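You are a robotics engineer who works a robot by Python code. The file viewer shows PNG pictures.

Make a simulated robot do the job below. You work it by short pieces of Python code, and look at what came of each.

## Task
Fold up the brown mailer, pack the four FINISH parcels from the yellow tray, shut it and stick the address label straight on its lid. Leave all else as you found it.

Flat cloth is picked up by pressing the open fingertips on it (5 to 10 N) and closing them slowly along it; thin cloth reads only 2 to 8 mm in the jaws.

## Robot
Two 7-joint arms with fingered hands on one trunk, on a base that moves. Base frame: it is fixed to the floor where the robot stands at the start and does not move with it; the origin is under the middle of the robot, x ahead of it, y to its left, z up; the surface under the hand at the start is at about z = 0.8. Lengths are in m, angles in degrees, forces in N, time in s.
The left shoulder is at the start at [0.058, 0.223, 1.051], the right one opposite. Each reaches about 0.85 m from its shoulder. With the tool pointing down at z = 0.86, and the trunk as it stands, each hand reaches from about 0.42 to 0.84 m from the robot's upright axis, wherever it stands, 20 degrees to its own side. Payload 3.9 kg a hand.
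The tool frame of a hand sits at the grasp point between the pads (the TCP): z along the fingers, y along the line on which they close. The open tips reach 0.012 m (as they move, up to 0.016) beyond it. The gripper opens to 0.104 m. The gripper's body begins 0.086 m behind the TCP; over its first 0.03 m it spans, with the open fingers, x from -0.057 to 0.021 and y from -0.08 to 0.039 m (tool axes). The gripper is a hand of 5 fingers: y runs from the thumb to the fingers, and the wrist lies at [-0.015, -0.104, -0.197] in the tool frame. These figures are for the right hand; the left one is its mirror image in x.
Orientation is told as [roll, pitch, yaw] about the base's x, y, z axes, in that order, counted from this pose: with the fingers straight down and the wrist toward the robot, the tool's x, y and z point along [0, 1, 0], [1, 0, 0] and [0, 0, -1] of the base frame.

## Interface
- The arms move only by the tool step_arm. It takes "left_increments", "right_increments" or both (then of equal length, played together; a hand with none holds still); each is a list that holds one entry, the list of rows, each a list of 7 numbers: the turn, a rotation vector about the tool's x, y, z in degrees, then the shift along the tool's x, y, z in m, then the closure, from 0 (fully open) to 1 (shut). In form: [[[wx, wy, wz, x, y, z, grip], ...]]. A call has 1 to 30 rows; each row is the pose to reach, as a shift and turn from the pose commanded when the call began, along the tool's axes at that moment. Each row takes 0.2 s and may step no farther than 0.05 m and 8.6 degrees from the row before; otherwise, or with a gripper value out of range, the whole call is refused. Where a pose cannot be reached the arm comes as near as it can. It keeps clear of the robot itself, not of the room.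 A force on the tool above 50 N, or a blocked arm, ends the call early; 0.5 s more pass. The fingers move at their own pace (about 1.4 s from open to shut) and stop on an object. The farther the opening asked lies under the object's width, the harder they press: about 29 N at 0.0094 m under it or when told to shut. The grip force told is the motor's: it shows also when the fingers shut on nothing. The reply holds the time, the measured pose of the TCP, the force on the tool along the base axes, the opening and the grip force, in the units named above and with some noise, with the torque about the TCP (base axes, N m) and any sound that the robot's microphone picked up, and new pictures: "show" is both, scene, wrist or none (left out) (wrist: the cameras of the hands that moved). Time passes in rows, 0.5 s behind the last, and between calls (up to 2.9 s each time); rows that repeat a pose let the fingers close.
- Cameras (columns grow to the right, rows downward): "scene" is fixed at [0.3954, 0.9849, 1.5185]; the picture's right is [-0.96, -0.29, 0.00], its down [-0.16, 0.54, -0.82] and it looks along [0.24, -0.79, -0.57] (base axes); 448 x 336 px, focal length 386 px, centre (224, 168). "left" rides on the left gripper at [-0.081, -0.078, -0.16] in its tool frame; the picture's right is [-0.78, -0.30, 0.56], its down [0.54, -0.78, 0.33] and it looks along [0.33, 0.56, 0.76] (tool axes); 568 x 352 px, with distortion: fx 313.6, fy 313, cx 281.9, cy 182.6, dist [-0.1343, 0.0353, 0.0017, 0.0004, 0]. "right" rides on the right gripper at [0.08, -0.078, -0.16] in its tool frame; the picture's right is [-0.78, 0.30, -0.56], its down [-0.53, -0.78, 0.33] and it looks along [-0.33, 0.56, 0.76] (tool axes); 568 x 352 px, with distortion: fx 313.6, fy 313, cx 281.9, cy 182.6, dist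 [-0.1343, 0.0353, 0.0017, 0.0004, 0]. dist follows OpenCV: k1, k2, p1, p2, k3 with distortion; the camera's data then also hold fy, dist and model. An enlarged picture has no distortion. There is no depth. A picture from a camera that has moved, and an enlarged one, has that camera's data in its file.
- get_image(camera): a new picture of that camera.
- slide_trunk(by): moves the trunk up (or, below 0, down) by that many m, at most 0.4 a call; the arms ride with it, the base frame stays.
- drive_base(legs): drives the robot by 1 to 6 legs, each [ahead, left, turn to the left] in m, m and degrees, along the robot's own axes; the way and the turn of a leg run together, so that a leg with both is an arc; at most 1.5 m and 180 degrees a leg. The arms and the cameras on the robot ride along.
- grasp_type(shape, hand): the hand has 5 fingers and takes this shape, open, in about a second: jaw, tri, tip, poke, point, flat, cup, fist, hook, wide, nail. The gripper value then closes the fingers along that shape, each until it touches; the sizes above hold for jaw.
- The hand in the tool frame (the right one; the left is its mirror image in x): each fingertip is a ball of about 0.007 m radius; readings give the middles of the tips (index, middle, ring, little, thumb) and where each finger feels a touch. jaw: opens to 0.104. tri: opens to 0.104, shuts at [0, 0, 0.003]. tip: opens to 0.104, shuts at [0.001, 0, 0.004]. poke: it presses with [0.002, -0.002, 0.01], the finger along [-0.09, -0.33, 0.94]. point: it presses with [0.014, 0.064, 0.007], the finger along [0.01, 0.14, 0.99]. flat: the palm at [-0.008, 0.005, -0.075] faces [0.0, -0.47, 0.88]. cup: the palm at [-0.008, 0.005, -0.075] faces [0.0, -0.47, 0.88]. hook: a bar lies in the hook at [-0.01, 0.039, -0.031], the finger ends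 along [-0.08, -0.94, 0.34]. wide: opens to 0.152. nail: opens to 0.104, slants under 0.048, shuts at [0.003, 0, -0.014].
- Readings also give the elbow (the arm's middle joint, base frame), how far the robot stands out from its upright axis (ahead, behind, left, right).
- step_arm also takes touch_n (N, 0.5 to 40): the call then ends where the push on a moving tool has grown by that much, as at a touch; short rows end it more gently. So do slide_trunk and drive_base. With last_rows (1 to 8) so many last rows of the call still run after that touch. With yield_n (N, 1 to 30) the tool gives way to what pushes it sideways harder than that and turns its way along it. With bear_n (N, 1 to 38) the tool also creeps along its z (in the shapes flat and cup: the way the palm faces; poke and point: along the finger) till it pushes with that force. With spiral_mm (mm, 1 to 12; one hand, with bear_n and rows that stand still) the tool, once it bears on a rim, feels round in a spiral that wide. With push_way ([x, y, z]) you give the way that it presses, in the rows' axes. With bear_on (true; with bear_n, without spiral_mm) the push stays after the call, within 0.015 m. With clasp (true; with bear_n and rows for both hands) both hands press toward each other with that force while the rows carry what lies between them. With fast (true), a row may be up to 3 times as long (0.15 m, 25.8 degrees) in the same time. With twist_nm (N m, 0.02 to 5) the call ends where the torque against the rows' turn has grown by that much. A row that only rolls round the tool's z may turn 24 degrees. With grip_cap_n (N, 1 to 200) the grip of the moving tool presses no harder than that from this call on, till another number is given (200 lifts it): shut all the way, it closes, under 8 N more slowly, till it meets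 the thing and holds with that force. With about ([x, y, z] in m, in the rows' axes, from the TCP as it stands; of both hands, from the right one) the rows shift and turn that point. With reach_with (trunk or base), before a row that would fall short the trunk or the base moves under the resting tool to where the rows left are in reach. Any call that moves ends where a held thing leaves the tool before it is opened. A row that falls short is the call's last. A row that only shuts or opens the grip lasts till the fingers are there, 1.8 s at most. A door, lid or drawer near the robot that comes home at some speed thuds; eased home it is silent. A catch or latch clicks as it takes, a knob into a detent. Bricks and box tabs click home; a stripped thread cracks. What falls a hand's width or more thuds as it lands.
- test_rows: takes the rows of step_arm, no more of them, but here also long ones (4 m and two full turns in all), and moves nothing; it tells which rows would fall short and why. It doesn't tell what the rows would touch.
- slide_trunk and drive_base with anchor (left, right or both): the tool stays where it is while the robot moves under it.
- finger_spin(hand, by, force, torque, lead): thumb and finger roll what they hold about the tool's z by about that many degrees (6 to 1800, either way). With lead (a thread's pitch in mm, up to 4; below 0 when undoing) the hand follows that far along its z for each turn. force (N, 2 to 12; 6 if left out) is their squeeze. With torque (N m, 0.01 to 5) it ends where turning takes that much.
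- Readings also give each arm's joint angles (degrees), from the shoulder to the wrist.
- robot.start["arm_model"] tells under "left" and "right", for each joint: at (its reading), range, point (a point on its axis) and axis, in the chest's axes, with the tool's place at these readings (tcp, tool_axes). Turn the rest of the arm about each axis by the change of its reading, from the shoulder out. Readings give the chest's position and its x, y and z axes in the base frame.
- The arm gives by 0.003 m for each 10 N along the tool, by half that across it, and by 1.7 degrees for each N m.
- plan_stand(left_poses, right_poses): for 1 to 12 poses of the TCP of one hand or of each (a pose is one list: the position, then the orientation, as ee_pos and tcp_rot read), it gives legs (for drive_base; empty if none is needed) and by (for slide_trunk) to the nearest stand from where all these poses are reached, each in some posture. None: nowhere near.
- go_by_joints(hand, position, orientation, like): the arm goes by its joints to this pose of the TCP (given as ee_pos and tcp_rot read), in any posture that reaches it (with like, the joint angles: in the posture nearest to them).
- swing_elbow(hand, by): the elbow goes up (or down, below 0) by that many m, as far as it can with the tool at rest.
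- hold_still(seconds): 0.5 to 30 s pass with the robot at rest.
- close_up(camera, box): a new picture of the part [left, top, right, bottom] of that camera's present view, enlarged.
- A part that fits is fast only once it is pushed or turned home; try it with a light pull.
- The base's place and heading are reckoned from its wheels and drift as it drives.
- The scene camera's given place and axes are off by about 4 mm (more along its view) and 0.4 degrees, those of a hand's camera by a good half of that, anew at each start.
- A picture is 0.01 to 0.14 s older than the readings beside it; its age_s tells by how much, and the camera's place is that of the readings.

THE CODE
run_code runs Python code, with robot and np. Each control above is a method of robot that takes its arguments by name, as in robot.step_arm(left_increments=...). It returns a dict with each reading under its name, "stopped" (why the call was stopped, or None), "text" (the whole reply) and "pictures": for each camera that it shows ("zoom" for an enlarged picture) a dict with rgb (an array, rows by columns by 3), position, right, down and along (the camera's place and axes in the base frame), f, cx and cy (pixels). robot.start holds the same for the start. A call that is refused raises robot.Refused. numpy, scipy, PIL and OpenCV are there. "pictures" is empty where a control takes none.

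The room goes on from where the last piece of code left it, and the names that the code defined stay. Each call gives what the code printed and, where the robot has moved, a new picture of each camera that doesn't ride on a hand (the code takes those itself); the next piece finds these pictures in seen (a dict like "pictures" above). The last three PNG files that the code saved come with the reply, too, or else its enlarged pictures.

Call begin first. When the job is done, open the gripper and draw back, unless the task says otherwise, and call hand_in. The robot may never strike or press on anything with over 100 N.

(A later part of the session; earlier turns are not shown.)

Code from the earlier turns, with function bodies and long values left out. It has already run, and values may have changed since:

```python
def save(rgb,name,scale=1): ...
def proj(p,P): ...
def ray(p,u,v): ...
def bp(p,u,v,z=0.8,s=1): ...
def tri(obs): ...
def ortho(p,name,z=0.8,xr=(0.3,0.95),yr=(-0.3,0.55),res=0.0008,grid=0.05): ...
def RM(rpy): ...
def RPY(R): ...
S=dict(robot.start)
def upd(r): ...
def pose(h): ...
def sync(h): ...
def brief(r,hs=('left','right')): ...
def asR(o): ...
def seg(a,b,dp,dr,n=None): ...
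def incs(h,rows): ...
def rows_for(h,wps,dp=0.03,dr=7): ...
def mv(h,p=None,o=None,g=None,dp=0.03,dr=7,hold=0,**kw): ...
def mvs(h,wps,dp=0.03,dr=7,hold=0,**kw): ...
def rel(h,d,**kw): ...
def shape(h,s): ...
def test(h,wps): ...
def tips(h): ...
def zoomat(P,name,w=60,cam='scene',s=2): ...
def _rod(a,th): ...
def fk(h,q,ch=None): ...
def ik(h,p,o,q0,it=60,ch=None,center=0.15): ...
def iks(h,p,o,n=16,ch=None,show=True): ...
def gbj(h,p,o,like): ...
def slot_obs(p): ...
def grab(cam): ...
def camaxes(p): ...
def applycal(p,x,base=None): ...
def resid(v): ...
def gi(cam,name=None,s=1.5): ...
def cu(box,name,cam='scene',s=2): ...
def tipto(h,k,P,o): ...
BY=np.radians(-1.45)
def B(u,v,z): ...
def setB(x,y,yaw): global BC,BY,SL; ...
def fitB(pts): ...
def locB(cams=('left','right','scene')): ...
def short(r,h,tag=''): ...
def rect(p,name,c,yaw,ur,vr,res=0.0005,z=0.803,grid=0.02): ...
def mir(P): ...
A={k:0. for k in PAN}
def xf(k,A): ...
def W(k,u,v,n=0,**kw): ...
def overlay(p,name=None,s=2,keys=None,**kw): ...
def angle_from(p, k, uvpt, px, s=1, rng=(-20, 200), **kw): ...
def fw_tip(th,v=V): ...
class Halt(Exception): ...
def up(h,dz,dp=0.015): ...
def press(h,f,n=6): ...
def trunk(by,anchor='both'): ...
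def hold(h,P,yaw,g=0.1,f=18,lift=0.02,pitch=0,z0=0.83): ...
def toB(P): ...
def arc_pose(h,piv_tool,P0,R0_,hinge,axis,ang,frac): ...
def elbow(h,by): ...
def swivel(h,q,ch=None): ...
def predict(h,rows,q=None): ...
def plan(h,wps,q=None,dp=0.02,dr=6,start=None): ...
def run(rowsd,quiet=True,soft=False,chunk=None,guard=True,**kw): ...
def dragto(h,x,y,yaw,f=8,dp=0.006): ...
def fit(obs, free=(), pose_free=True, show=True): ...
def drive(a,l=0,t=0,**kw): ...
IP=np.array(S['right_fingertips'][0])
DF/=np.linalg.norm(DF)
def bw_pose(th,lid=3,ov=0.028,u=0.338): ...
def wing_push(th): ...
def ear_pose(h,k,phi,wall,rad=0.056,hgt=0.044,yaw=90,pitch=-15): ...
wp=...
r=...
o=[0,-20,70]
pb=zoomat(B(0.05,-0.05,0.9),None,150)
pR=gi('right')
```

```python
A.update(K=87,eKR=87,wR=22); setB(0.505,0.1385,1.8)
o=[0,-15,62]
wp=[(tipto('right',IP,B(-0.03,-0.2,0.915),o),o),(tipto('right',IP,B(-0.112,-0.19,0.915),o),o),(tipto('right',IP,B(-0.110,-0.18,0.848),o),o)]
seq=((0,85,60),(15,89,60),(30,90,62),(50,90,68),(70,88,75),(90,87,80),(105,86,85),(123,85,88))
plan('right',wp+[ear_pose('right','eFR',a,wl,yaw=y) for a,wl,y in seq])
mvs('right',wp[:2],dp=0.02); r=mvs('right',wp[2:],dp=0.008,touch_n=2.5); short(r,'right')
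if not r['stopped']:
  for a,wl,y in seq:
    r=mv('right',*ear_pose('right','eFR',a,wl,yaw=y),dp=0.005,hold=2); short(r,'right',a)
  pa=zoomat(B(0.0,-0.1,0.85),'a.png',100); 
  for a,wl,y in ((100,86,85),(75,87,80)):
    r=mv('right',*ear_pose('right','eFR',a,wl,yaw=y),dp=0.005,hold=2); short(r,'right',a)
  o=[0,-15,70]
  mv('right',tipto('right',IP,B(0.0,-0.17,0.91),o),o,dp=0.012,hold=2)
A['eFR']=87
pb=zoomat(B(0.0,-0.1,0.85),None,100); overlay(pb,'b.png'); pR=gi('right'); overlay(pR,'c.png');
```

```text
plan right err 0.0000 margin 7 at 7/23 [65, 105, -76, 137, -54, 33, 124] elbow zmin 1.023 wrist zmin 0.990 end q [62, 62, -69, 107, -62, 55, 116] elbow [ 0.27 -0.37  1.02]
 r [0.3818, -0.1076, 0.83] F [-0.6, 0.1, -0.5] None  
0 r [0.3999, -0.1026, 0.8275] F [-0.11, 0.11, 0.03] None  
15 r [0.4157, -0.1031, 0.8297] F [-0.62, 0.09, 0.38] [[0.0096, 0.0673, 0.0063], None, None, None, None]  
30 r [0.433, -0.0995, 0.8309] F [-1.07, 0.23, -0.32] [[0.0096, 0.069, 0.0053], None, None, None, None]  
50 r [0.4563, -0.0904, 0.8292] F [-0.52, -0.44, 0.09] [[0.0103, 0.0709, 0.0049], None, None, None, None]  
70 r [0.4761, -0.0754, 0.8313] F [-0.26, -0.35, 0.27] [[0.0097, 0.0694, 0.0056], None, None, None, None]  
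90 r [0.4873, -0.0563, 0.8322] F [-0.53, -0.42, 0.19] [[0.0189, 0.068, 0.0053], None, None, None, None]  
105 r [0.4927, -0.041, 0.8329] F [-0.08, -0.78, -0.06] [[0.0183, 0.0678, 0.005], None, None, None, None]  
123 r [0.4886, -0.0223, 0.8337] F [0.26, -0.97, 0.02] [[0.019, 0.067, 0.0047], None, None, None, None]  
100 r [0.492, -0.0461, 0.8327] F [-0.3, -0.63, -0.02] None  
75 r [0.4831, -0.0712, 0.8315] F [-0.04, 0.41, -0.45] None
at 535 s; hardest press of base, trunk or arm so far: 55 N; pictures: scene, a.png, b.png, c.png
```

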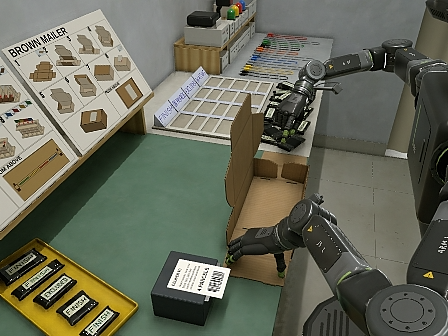

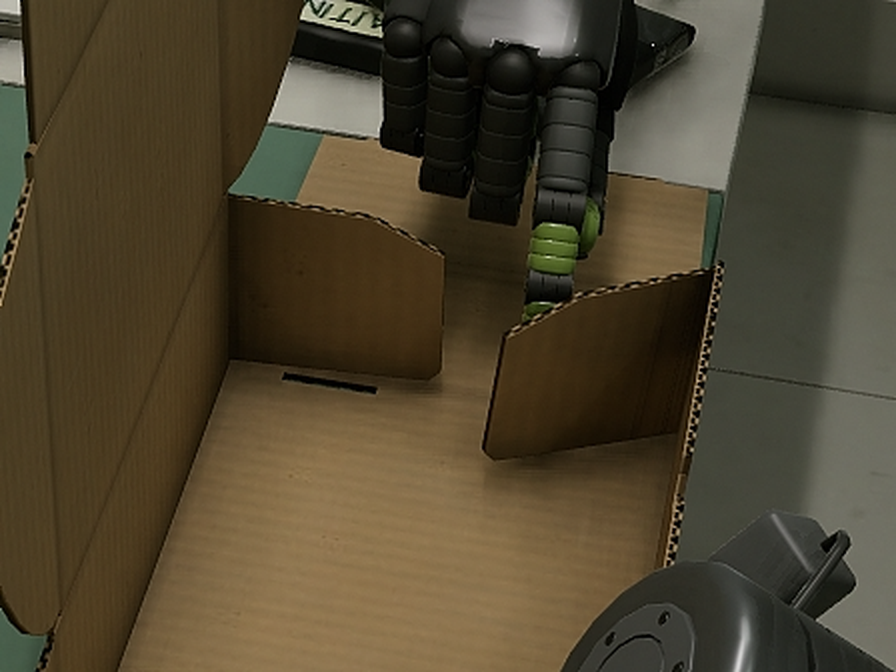

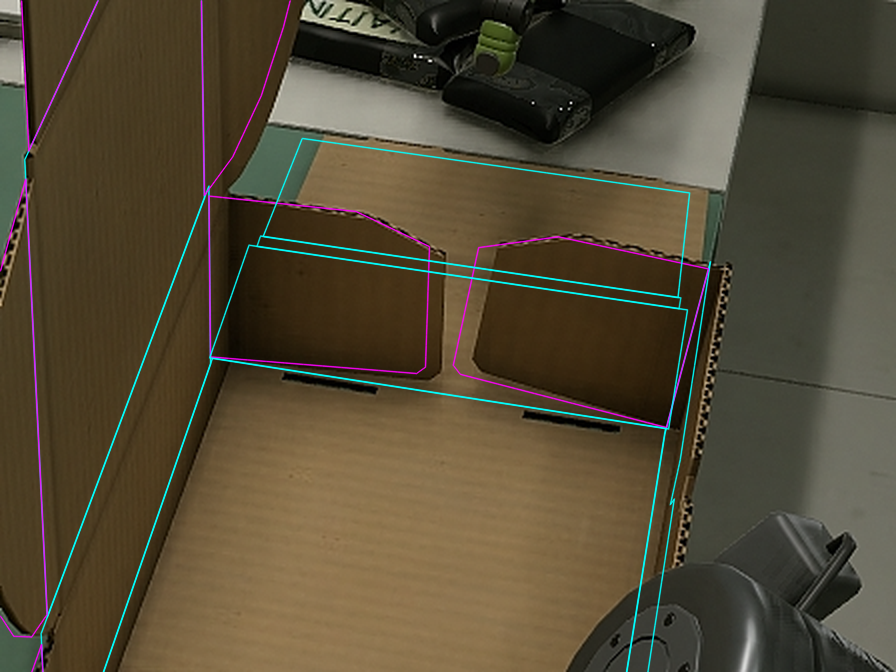

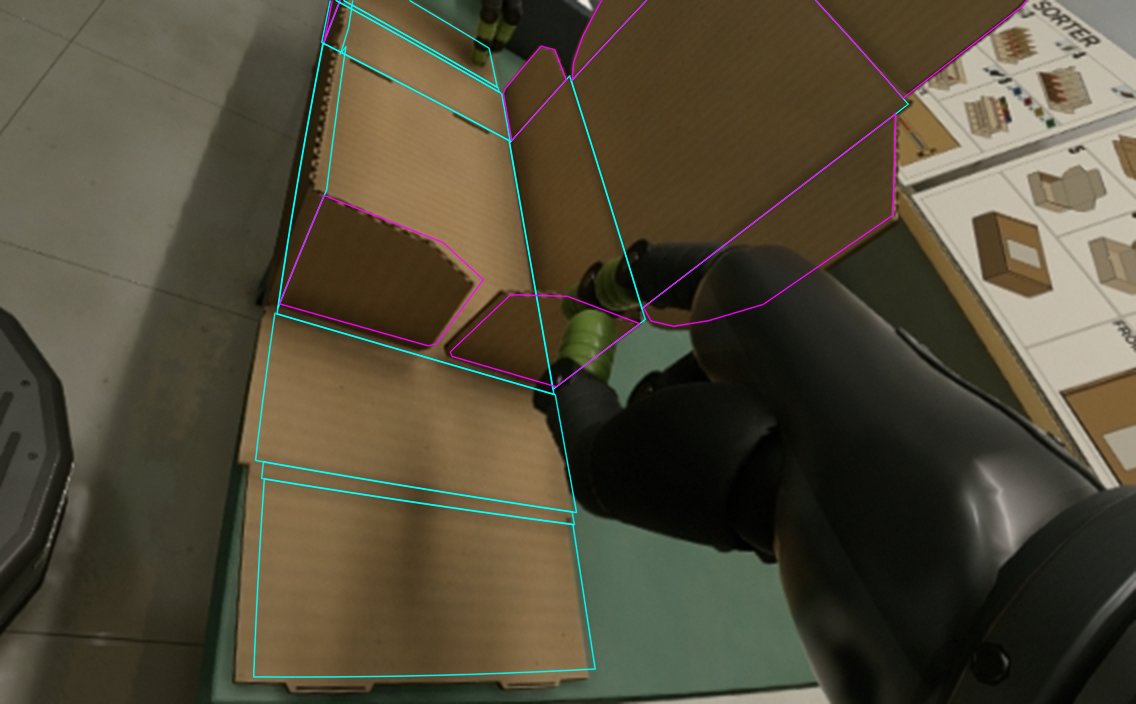

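```python
setB(0.503,0.1385,0.9)
o=[0,-28,68]
def wing_push(th): return tipto('right',IP,W('wR',0.26,-0.163,0.0095,K=th,lid=0,wR=18),o),o
s0=W('wR',0.26,-0.163,0.03)
mv('right',tipto('right',IP,s0,o),o,dp=0.012)
for th in (85,75,66,60):
    r=mv('right',*wing_push(th),dp=0.008,hold=2); short(r,'right',th)
for th in (75,95):
    r=mv('right',*wing_push(th),dp=0.006,hold=2); short(r,'right',th)
mv('right',[0.52,-0.14,1.0],[0,-15,70])
up('left',0.115,0.012)
mv('left',B(-0.025,0.0,0.93),[0,0,-87],0.0)
r=mv('left',B(-0.035,0.0,0.8185),dp=0.008,touch_n=3); short(r,'left')
r=mv('left',[0.398,0.139,0.8185],[0,0,-88],dp=0.005,dr=2,touch_n=3); short(r,'left')
mv('left',[0.44,0.15,0.822],dp=0.008)
setB(0.466,0.139,0); A['K']=77
pR=gi('right'); overlay(pR,'a.png'); pb=zoomat(B(0.03,0,0.88),None,170); overlay(pb,'b.png');
```

```text
85 r [0.5639, -0.0761, 0.9529] F [-0.01, 0.3, 0.18] None  
75 r [0.5966, -0.0766, 0.9516] F [-0.29, 0.19, 0.06] None  
66 r [0.625, -0.0757, 0.947] F [-0.01, -0.55, 0.24] None  
60 r [0.6439, -0.075, 0.9401] F [0.29, 0.34, 0.08] [[0.0076, 0.0622, 0.0029], None, None, None, None]  
75 r [0.5968, -0.0758, 0.9529] F [0.12, 0.17, 0.03] None  
95 r [0.533, -0.0783, 0.9489] F [-0.15, -0.39, 0.03] None  
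 l [0.469, 0.1386, 0.814] F [-0.7, -0.2, 2.1] [None, [0.0162, 0.0622, 0.012], None, None, None] stopped in row 14 (left hand): the force on the tool changed by as much as was asked; the commanded pose now lies on the row's line, as far along as the tool got 
 l [0.3967, 0.1394, 0.8191] F [0.3, -0.1, -0.2] None
at 570 s; hardest press of base, trunk or arm so far: 55 N; pictures: scene, a.png, b.png
```

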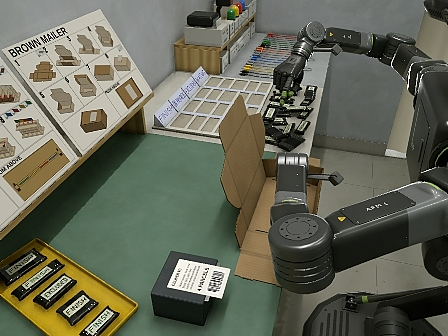

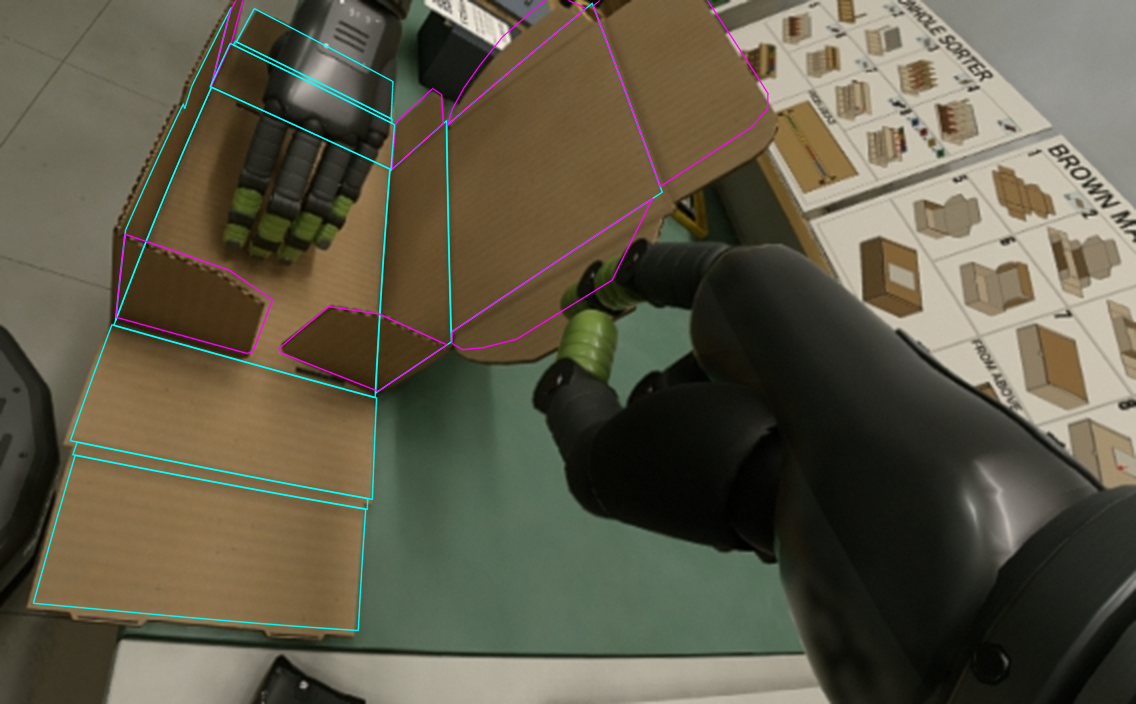

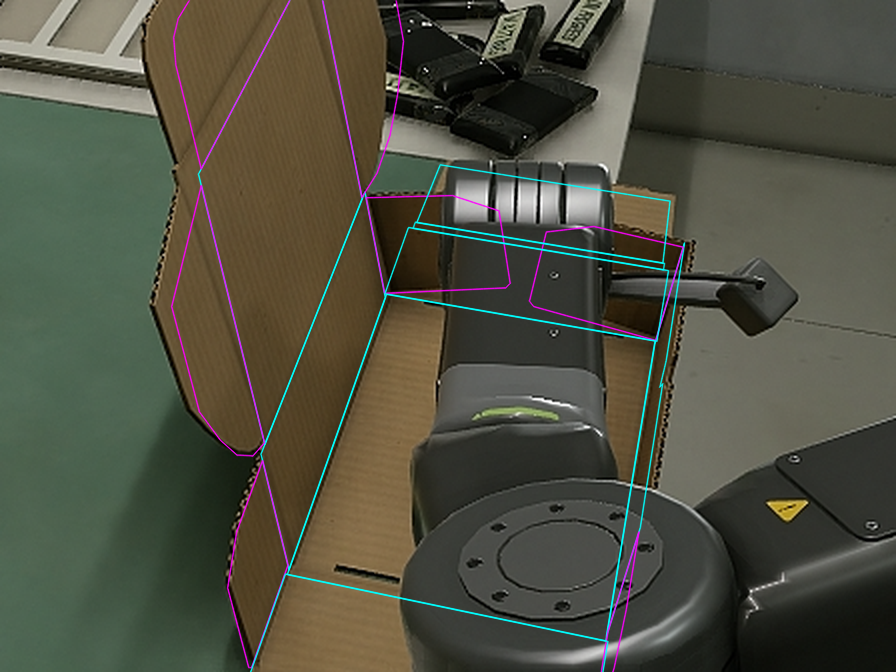

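```python
A.update(K=74,wR=13,F=82,lid=-1)
mv('left',B(0.005,0.055,0.824),[0,0,-88],0.12,dp=0.008)
mv('right',[0.45,-0.14,1.0],[0,-15,70])
drive(-0.12,anchor='both')
r=mv('left',B(0.005,0.055,0.805),dp=0.004,touch_n=5); press('left',22,8)
def sf_pose(h,th,ov=0.024,vv=0.245,yaw0=35,cur=2,yaw1=60):
    s=1 if h=='left' else -1; n_='L' if s>0 else 'R'
    yaw=np.interp(th,[0,40,80],[yaw0,yaw0,yaw1]); oo=[0,-28,-s*yaw]; mx=np.array([-s,1,1]); d=RM(oo)@(DF*mx)
    kw={'S'+n_:th,'P'+n_:cur,'I'+n_:cur}; k='I'+n_
    E=W(k,-0.075,s*vv,**kw); t=W(k,-0.075,s*(vv+0.01),**kw)-E; n=W(k,-0.075,s*vv,1,**kw)-E
    m=np.cross(d,t); m/=np.linalg.norm(m); m*=np.sign(m@n)
    a=E+ov*d-0.0095*m
    b=W(k,-0.055,s*(vv-0.012),-0.0095,**kw)
    w=np.clip((th-40)/25,0,1)
    return tipto(h,IP*mx,a*(1-w)+b*w,oo),oo
P1,o1=sf_pose('right',0,cur=0); print(P1+RM(o1)@IP,S['right_joint angles'])
wp=[(P1+[-0.04,0,0.06],o1),(P1+[-0.035,0,0.0],o1),(P1+[-0.003,0,-0.003],o1)]+[sf_pose('right',t) for t in range(10,91,10)]
plan('right',wp)
for x in iks('right',P1.round(3),o1)[:2]: plan('right',wp[1:],q=x[0],start=wp[0])
```

```text
drive None [-0.0305, 0.144, 0.1] [0.2895, 0.5334, 1.0623] [0.1272, -0.3887, 1.102]
press l [0.4712, 0.1911, 0.8143] F [-1.35, 1.45, 17.76] [None, [0.007, 0.0541, 0.0117], None, None, [-0.0028, -0.0589, 0.0086]]  
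[ 0.39818988 -0.09567925  0.77896031] [87.6, 71.5, -70.8, 95.4, -52.7, 66.4, 128.9]
plan right err 0.2688 margin 0 at 11/35 [118, 104, -147, 130, -20, -1, 79] elbow zmin 1.040 wrist zmin 0.935 end q [97, 77, -114, 119, -35, 16, 108] elbow [ 0.1  -0.4   1.11]
right [ 0.359 -0.14   0.747] [0, -28, np.float64(35.0)]
    [-15, 23, 20, 117, 75, -55, -52] margin 27 elbow [-0.08 -0.22  0.83]
    [-22, 49, 5, 117, 85, -26, -44] margin 27 elbow [-0.07 -0.33  0.91]
    [32, 83, -74, 117, -90, -14, 152] margin 20 elbow [ 0.03 -0.41  1.06]
    [-15, 74, -19, 117, -147, -1, -158] margin 14 elbow [-0.01 -0.4   1.01]
plan right err 0.0000 margin 15 at 13/23 [-11, 29, 19, 129, 68, -59, -32] elbow zmin 0.827 wrist zmin 0.869 end q [13, 41, 0, 119, 87, -66, -37] elbow [ 0.06 -0.3   0.87]
plan right err 0.0000 margin 15 at 13/23 [-18, 47, 12, 129, 70, -40, -22] elbow zmin 0.902 wrist zmin 0.869 end q [14, 52, -7, 119, 92, -55, -37] elbow [ 0.05 -0.34  0.91]
at 581 s; hardest press of base, trunk or arm so far: 55 N; pictures: scene
```

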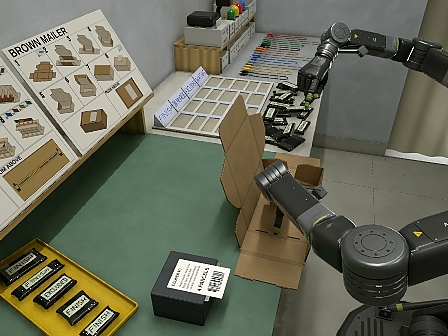

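```python
Pp=[0.36,-0.2,0.95]; q,e,m=ik('right',Pp,o1,[14,52,-7,119,92,-55,-37]); print(q.round(),e,m,fk('right',q)[2][3])
gbj('right',Pp,o1,q)
plan('right',wp)
mv('right',*wp[0],dp=0.02); 
r=mvs('right',wp[1:3],dp=0.006,touch_n=2.5); short(r,'right')
overlay(gi('right'),'a.png')
if not r['stopped']:
  for th in (5,12,20,30,40):
    r=mv('right',*sf_pose('right',th),dp=0.006,dr=3,hold=2); short(r,'right',th); print('    L',r['left_mean force'],S['right_elbow'])
    if th>8 and not r.get('right_touch'): break
  overlay(gi('right'),'b.png',SR=th,PR=2,IR=2)
```

```text
[-10.  49.  38. 127.  90. -65. -24.] 3.510833468576701e-16 17.31486606234742 [-0.03634892 -0.33845146  0.9105163 ]
t=585 stop=None
 R p=[0.3576, -0.2016, 0.9519] r=[-0.2, -28.1, 34.9] F=[0.5, 0.0, -0.5] op=0.0958 gf=0.1
  | left_touch: [-, [0.0071, 0.0542, 0.0108], -, -, [-0.0022, -0.0577, 0.0095]]
  | hardest press of base, trunk or arm so far: 55 N
  | stops so far: 1
[-35.4, 63.5, 48.1, 127.0, 100.9, -44.0, -26.6] [-0.0679, -0.3789, 1.0022]
plan right err 0.0000 margin 13 at 5/32 [-27, 45, 30, 131, 84, -46, -32] elbow zmin 0.850 wrist zmin 0.869 end q [13, 44, -2, 119, 88, -63, -37] elbow [ 0.05 -0.31  0.88]
 r [0.3584, -0.1384, 0.7418] F [0.0, 0.3, 0.2] None  
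5 r [0.3603, -0.1387, 0.7587] F [-1.15, 0.28, -0.73] [[0.0102, 0.0613, -0.0321], None, None, None, None]  
    L [-0.45, 3.68, 22.27] [-0.0656, -0.3437, 0.9317]
12 r [0.3627, -0.1369, 0.7741] F [-1.22, 0.36, -0.87] [[0.0116, 0.0632, -0.0326], None, None, None, None]  
    L [0.15, 1.31, 21.0] [-0.0637, -0.3536, 0.9425]
20 r [0.3637, -0.1323, 0.7893] F [-0.61, -0.36, -0.9] [[0.0137, 0.0624, -0.0302], None, None, None, None]  
    L [-0.49, 1.57, 21.39] [-0.0611, -0.3526, 0.9481]
30 r [0.3632, -0.1252, 0.8067] F [-0.69, -0.5, -1.02] [[0.0152, 0.064, -0.0315], None, None, None, None]  
    L [0.14, 1.86, 21.45] [-0.058, -0.3534, 0.9461]
40 r [0.3643, -0.1162, 0.8266] F [-0.33, -0.32, -0.61] [[0.0174, 0.0623, -0.0303], None, None, None, None]  
    L [-0.18, 1.91, 21.55] [-0.0549, -0.3532, 0.9405]
at 602 s; hardest press of base, trunk or arm so far: 55 N; pictures: scene, a.png, b.png
```

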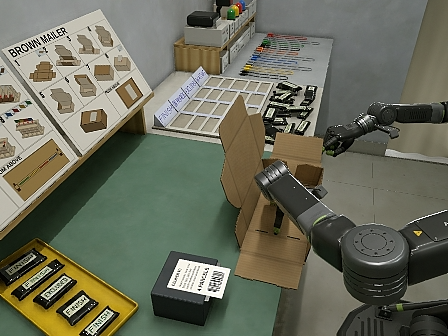

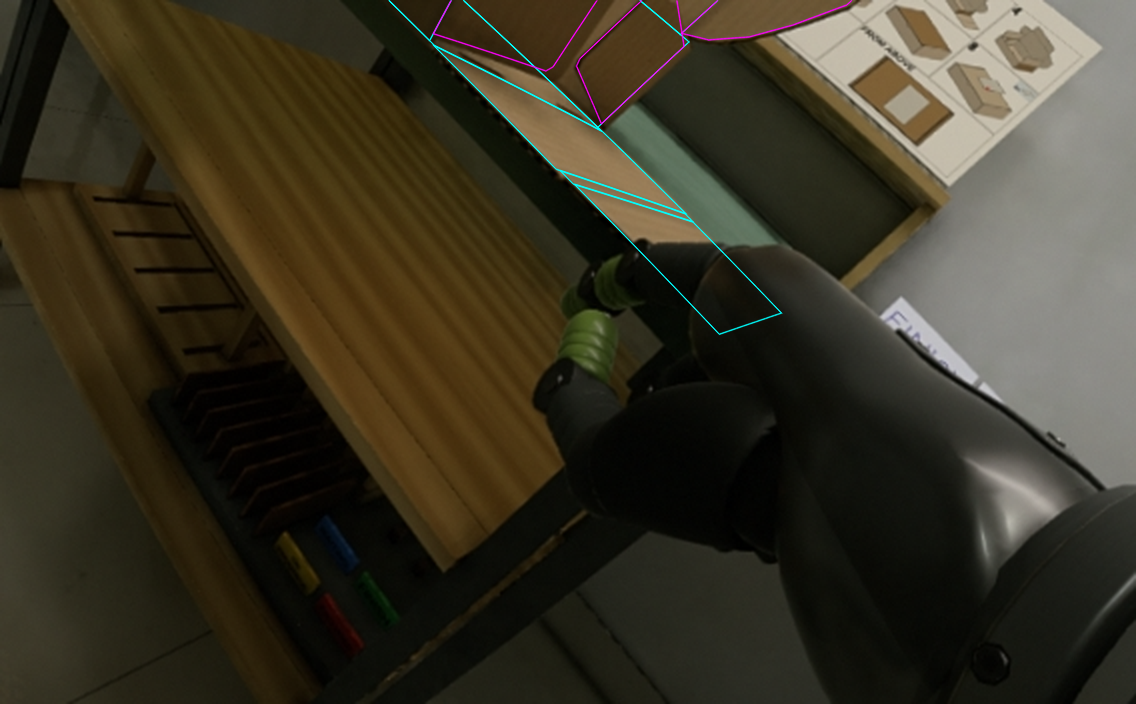

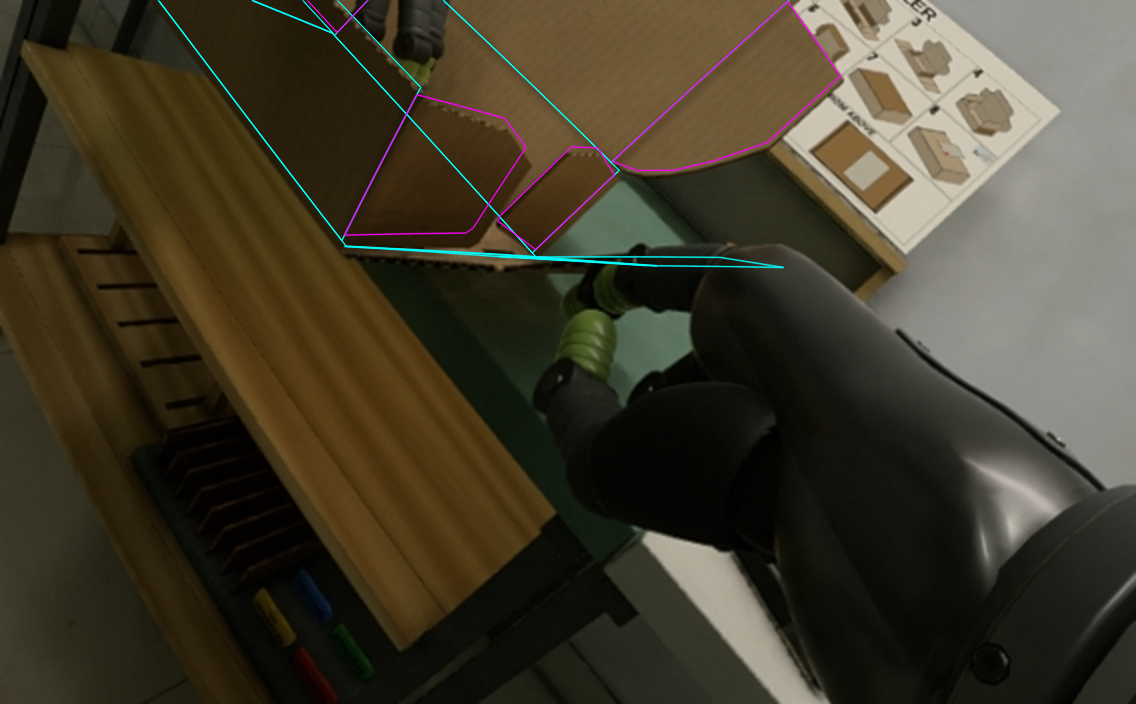

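```python
for th in (50,60,70,80,90):
    r=mv('right',*sf_pose('right',th,cur=3),dp=0.006,dr=3,hold=2); short(r,'right',th); print('    L',r['left_mean force'],S['right_elbow'])
    if not r.get('right_touch'): break
A.update(SR=86,PR=6,IR=6)
overlay(gi('right'),'a.png'); overlay(gi('left'),'b.png'); zoomat(B(0,-0.12,0.88),'c.png',110);
```

```text
50 r [0.3749, -0.1035, 0.8441] F [0.12, -0.58, -0.95] [[0.019, 0.0689, -0.0028], None, None, None, None]  
    L [-0.41, 1.78, 21.49] [-0.0257, -0.3688, 0.9592]
60 r [0.3826, -0.0942, 0.8591] F [-0.59, -0.85, -0.84] [[0.0192, 0.0692, -0.0029], None, None, None, None]  
    L [-0.54, 1.61, 21.34] [-0.0004, -0.3713, 0.9609]
70 r [0.39, -0.0818, 0.8682] F [-0.02, -0.84, -0.56] [[0.0191, 0.0679, 0.0053], None, None, None, None]  
    L [-0.2, 2.02, 22.05] [0.0229, -0.3673, 0.9497]
80 r [0.3961, -0.0649, 0.8756] F [0.16, -0.67, -0.23] [[0.0187, 0.069, 0.0048], None, None, None, None]  
    L [-0.82, 1.5, 22.01] [0.0452, -0.356, 0.942]
90 r [0.3967, -0.0472, 0.8783] F [-0.29, -2.25, -0.5] [[0.0179, 0.0669, 0.0065], None, None, None, None]  
    L [-0.36, 2.02, 21.48] [0.056, -0.3533, 0.9364]
at 609 s; hardest press of base, trunk or arm so far: 55 N; pictures: scene, a.png, b.png, c.png
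```

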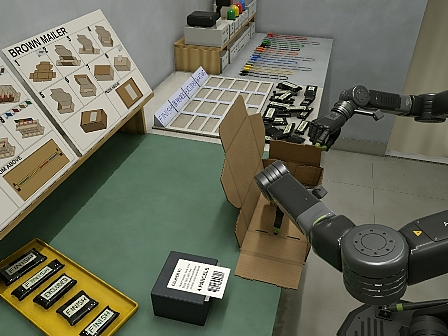

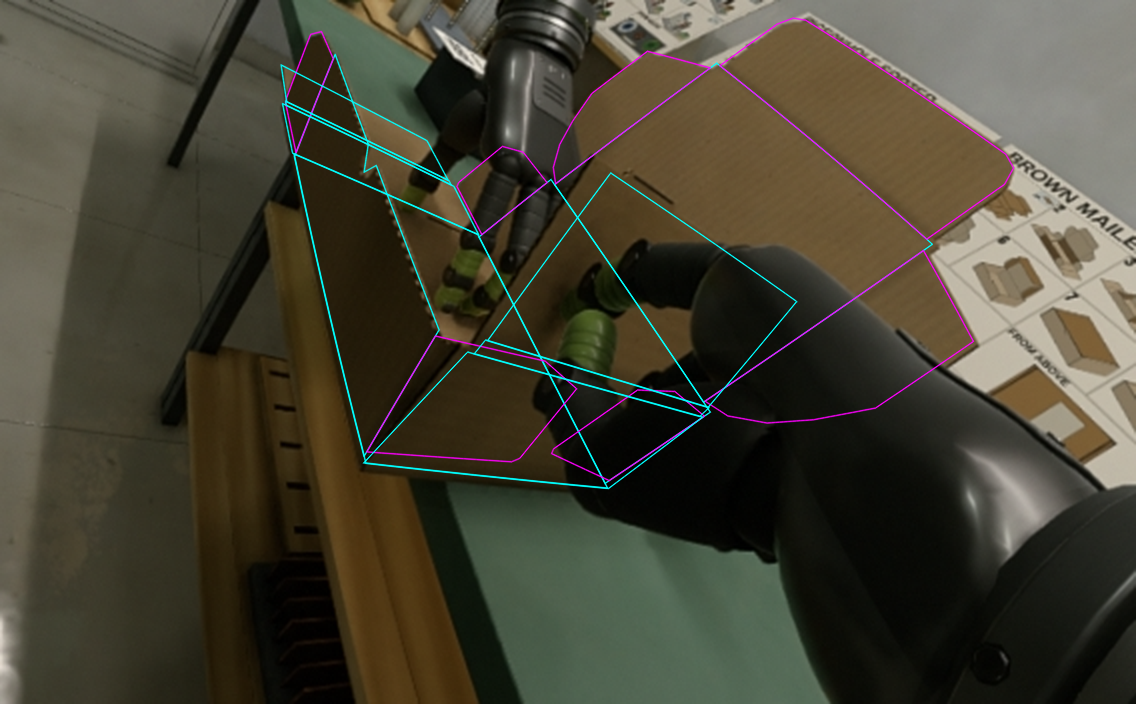

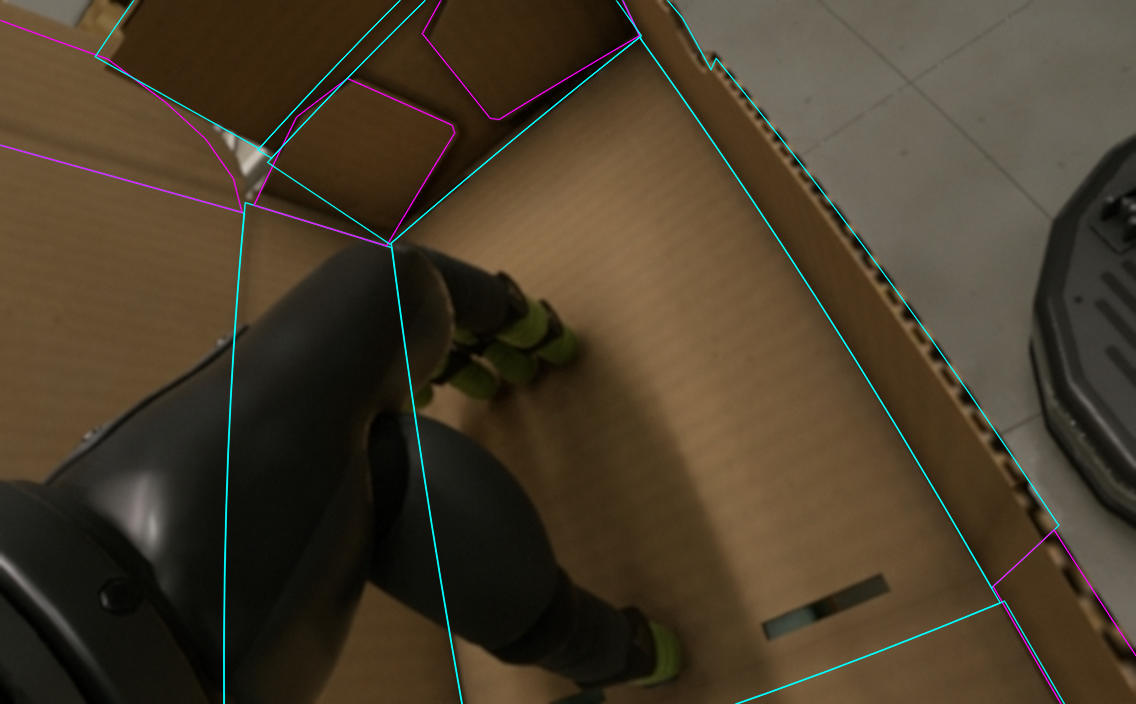

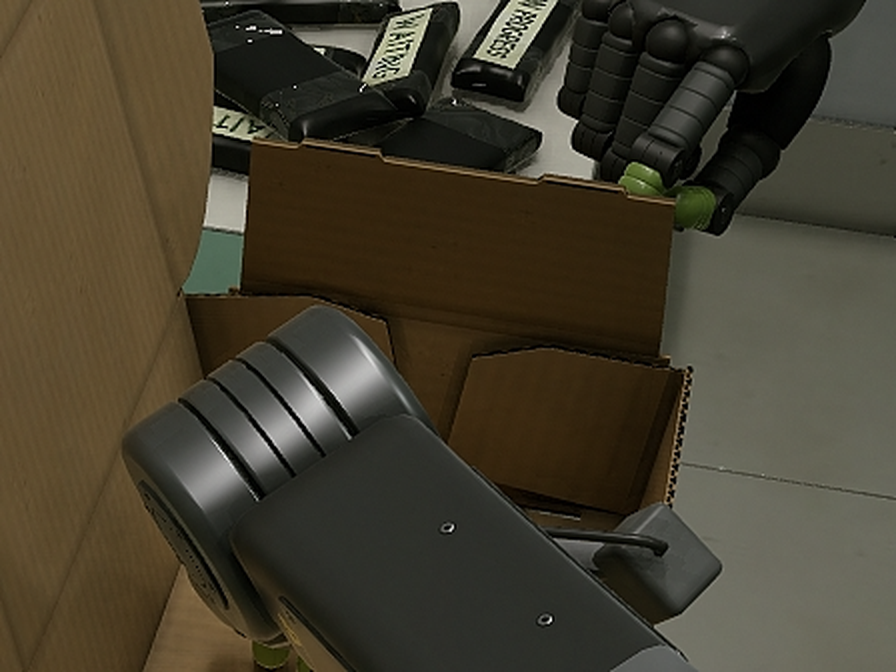

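```python
def roll_tip(n_,psi,r=0.052,u=-0.04,Sa=90,off=0.0095):
    s=1 if n_=='L' else -1
    return W('I'+n_,u,s*(0.2035+r),-off,**{'S'+n_:Sa,'P'+n_:psi/2,'I'+n_:psi/2})
for psi,pi,ya,u in ((20,-25,62,-0.05),(35,-20,68,-0.045),(50,-15,72,-0.04),(65,-10,75,-0.04),(80,-5,78,-0.04),(92,0,80,-0.04)):
    oo=[0,pi,ya]; r=mv('right',tipto('right',IP,roll_tip('R',psi,u=u),oo),oo,dp=0.005,dr=3,hold=2); short(r,'right',psi); print('    L',r['left_mean force'],S['right_elbow'])
    if not r.get('right_touch') or np.linalg.norm(r['right_mean force'])>10: break
A.update(SR=89,PR=45,IR=45)
overlay(gi('right'),'a.png'); overlay(gi('left'),'b.png'); zoomat(B(0,-0.12,0.88),'c.png',110);
```

```text
20 r [0.4019, -0.0322, 0.9035] F [-0.09, -1.89, 0.09] [[0.0187, 0.0687, 0.0047], None, None, None, None]  
    L [-1.03, 1.79, 21.76] [0.0915, -0.3521, 0.9426]
35 r [0.4132, -0.0215, 0.9053] F [-0.74, -1.62, 0.81] [[0.0196, 0.0694, 0.0043], None, None, None, None]  
    L [-0.64, 1.32, 21.96] [0.128, -0.3329, 0.9426]
50 r [0.4214, -0.0104, 0.9017] F [-0.65, -1.32, 1.78] [[0.0179, 0.0677, 0.006], None, None, None, None]  
    L [-0.82, 1.61, 21.92] [0.1613, -0.3153, 0.9467]
65 r [0.425, -0.0022, 0.8968] F [-0.06, -1.85, 2.01] [[0.0176, 0.0683, 0.0044], None, None, None, None]  
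    L [-0.89, 1.48, 22.12] [0.1834, -0.3051, 0.9534]
80 r [0.4286, 0.0048, 0.8901] F [-0.32, -1.83, 2.32] [[0.0165, 0.0651, 0.0059], None, None, None, None]  
    L [-1.08, 1.28, 21.97] [0.2026, -0.2914, 0.9562]
92 r [0.4294, 0.0071, 0.8862] F [0.06, -1.56, 3.04] [[0.0135, 0.0639, 0.0054], None, None, None, None]  
    L [-1.54, 1.21, 21.98] [0.2136, -0.2816, 0.9628]
at 617 s; hardest press of base, trunk or arm so far: 55 N; pictures: scene, a.png, b.png, c.png
```

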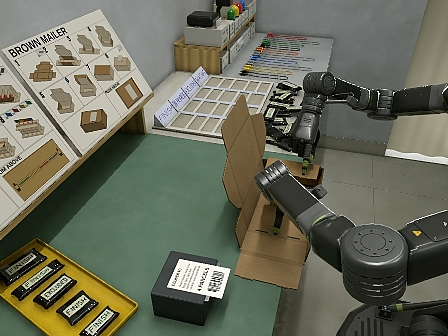

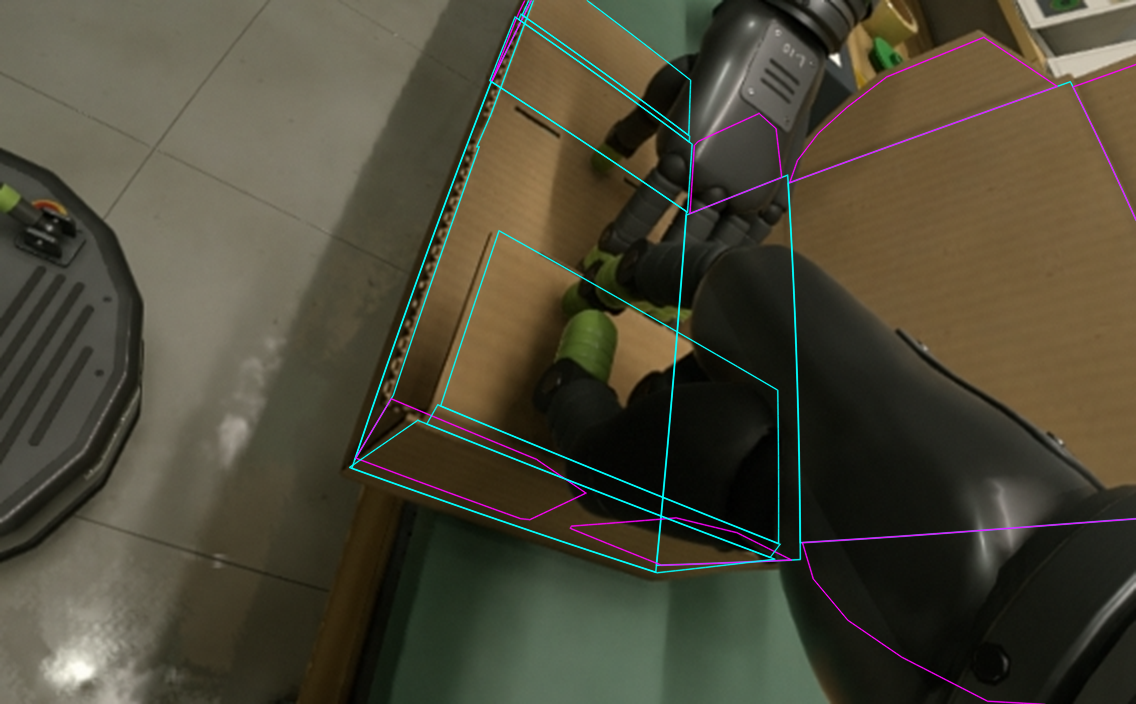

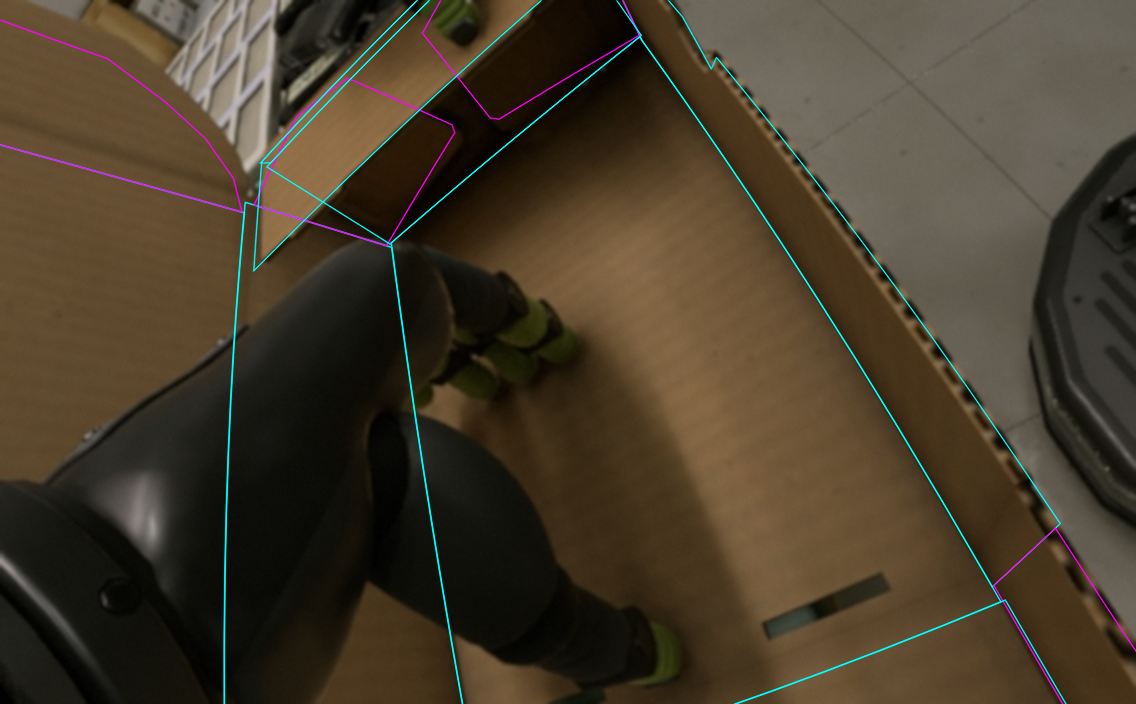

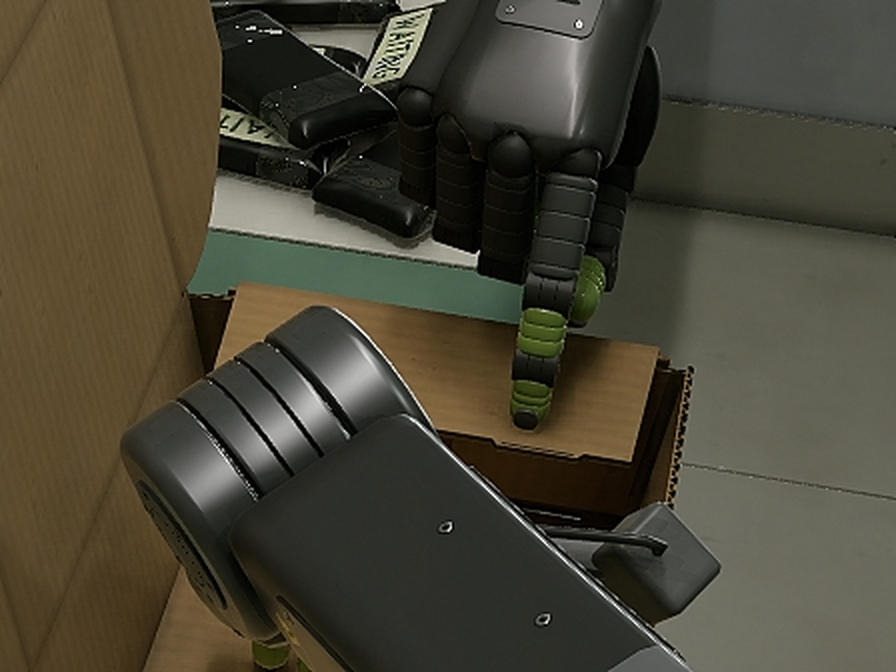

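```python
for psi,pi,ya,u in ((70,-5,78,-0.04),(45,-10,78,-0.04),(20,-15,78,-0.04)):
    oo=[0,pi,ya]; r=mv('right',tipto('right',IP,roll_tip('R',psi,u=u),oo),oo,dp=0.006,dr=3,hold=2); short(r,'right',psi)
rel('right',[0,-0.03,0.025],dp=0.006)
mv('right',[0.44,-0.10,0.98],[0,-15,85]); print(S['right_elbow'],S['right_joint angles'])
shape('right','jaw')
JT={}
for g in (0.0,0.2,0.35,0.5,0.65,0.8):
    mv('right',g=g,hold=2); JT[g]=np.array(S['right_fingertips']); print(g,S['right_opening'],S['right_fingertips'])
mv('right',g=0.2,hold=2)
A.update(SR=62,PR=25,IR=25)
pL=gi('left'); pR=gi('right'); overlay(pR,'a.png'); overlay(pL,'b.png'); pz=zoomat(B(0,-0.12,0.88),None,110); overlay(pz,'c.png');
```

```text
70 r [0.4282, 0.001, 0.8984] F [-0.49, -0.41, 0.96] [[0.0145, 0.0652, 0.0063], None, None, None, None]  
45 r [0.4289, -0.0152, 0.9107] F [-0.18, 0.04, 0.55] [[0.0181, 0.0654, 0.007], None, None, None, None]  
20 r [0.429, -0.0367, 0.9131] F [-0.43, -0.15, 0.39] [[0.018, 0.069, 0.0051], None, None, None, None]  
[0.192, -0.3227, 0.9906] [57.7, 48.8, -25.5, 90.4, 108.4, -92.7, -51.0]
0.0 0.1031 [[0.0057, 0.0578, 0.0026], [-0.0108, 0.0589, 0.0037], [-0.0282, 0.0597, 0.0007], [-0.0428, 0.0553, -0.0179], [0.0, -0.0589, 0.0016]]
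0.2 0.0809 [[0.0064, 0.0481, 0.0036], [-0.0103, 0.0492, 0.0036], [-0.0272, 0.0501, 0.0002], [-0.0422, 0.0462, -0.0129], [0.0001, -0.0486, 0.0029]]
0.35 0.067 [[0.0062, 0.0404, 0.0045], [-0.0113, 0.0406, 0.0036], [-0.0272, 0.0414, 0.0001], [-0.0421, 0.0401, -0.0117], [-0.0007, -0.0423, 0.0027]]
0.5 0.0521 [[0.0061, 0.0329, 0.0038], [-0.0118, 0.0327, 0.0041], [-0.0268, 0.0334, -0.0003], [-0.0437, 0.0357, -0.0128], [-0.0001, -0.0336, 0.0036]]
0.65 0.0375 [[0.0062, 0.0252, 0.0044], [-0.0111, 0.0244, 0.0044], [-0.0266, 0.0256, 0.0001], [-0.0435, 0.028, -0.0132], [0.0007, -0.0267, 0.0026]]
0.8 0.0197 [[0.0061, 0.0172, 0.0042], [-0.0115, 0.0168, 0.0038], [-0.0268, 0.018, 0.0005], [-0.043, 0.0202, -0.0134], [-0.0001, -0.018, 0.003]]
at 634 s; hardest press of base, trunk or arm so far: 55 N; pictures: scene, a.png, b.png, c.png
```

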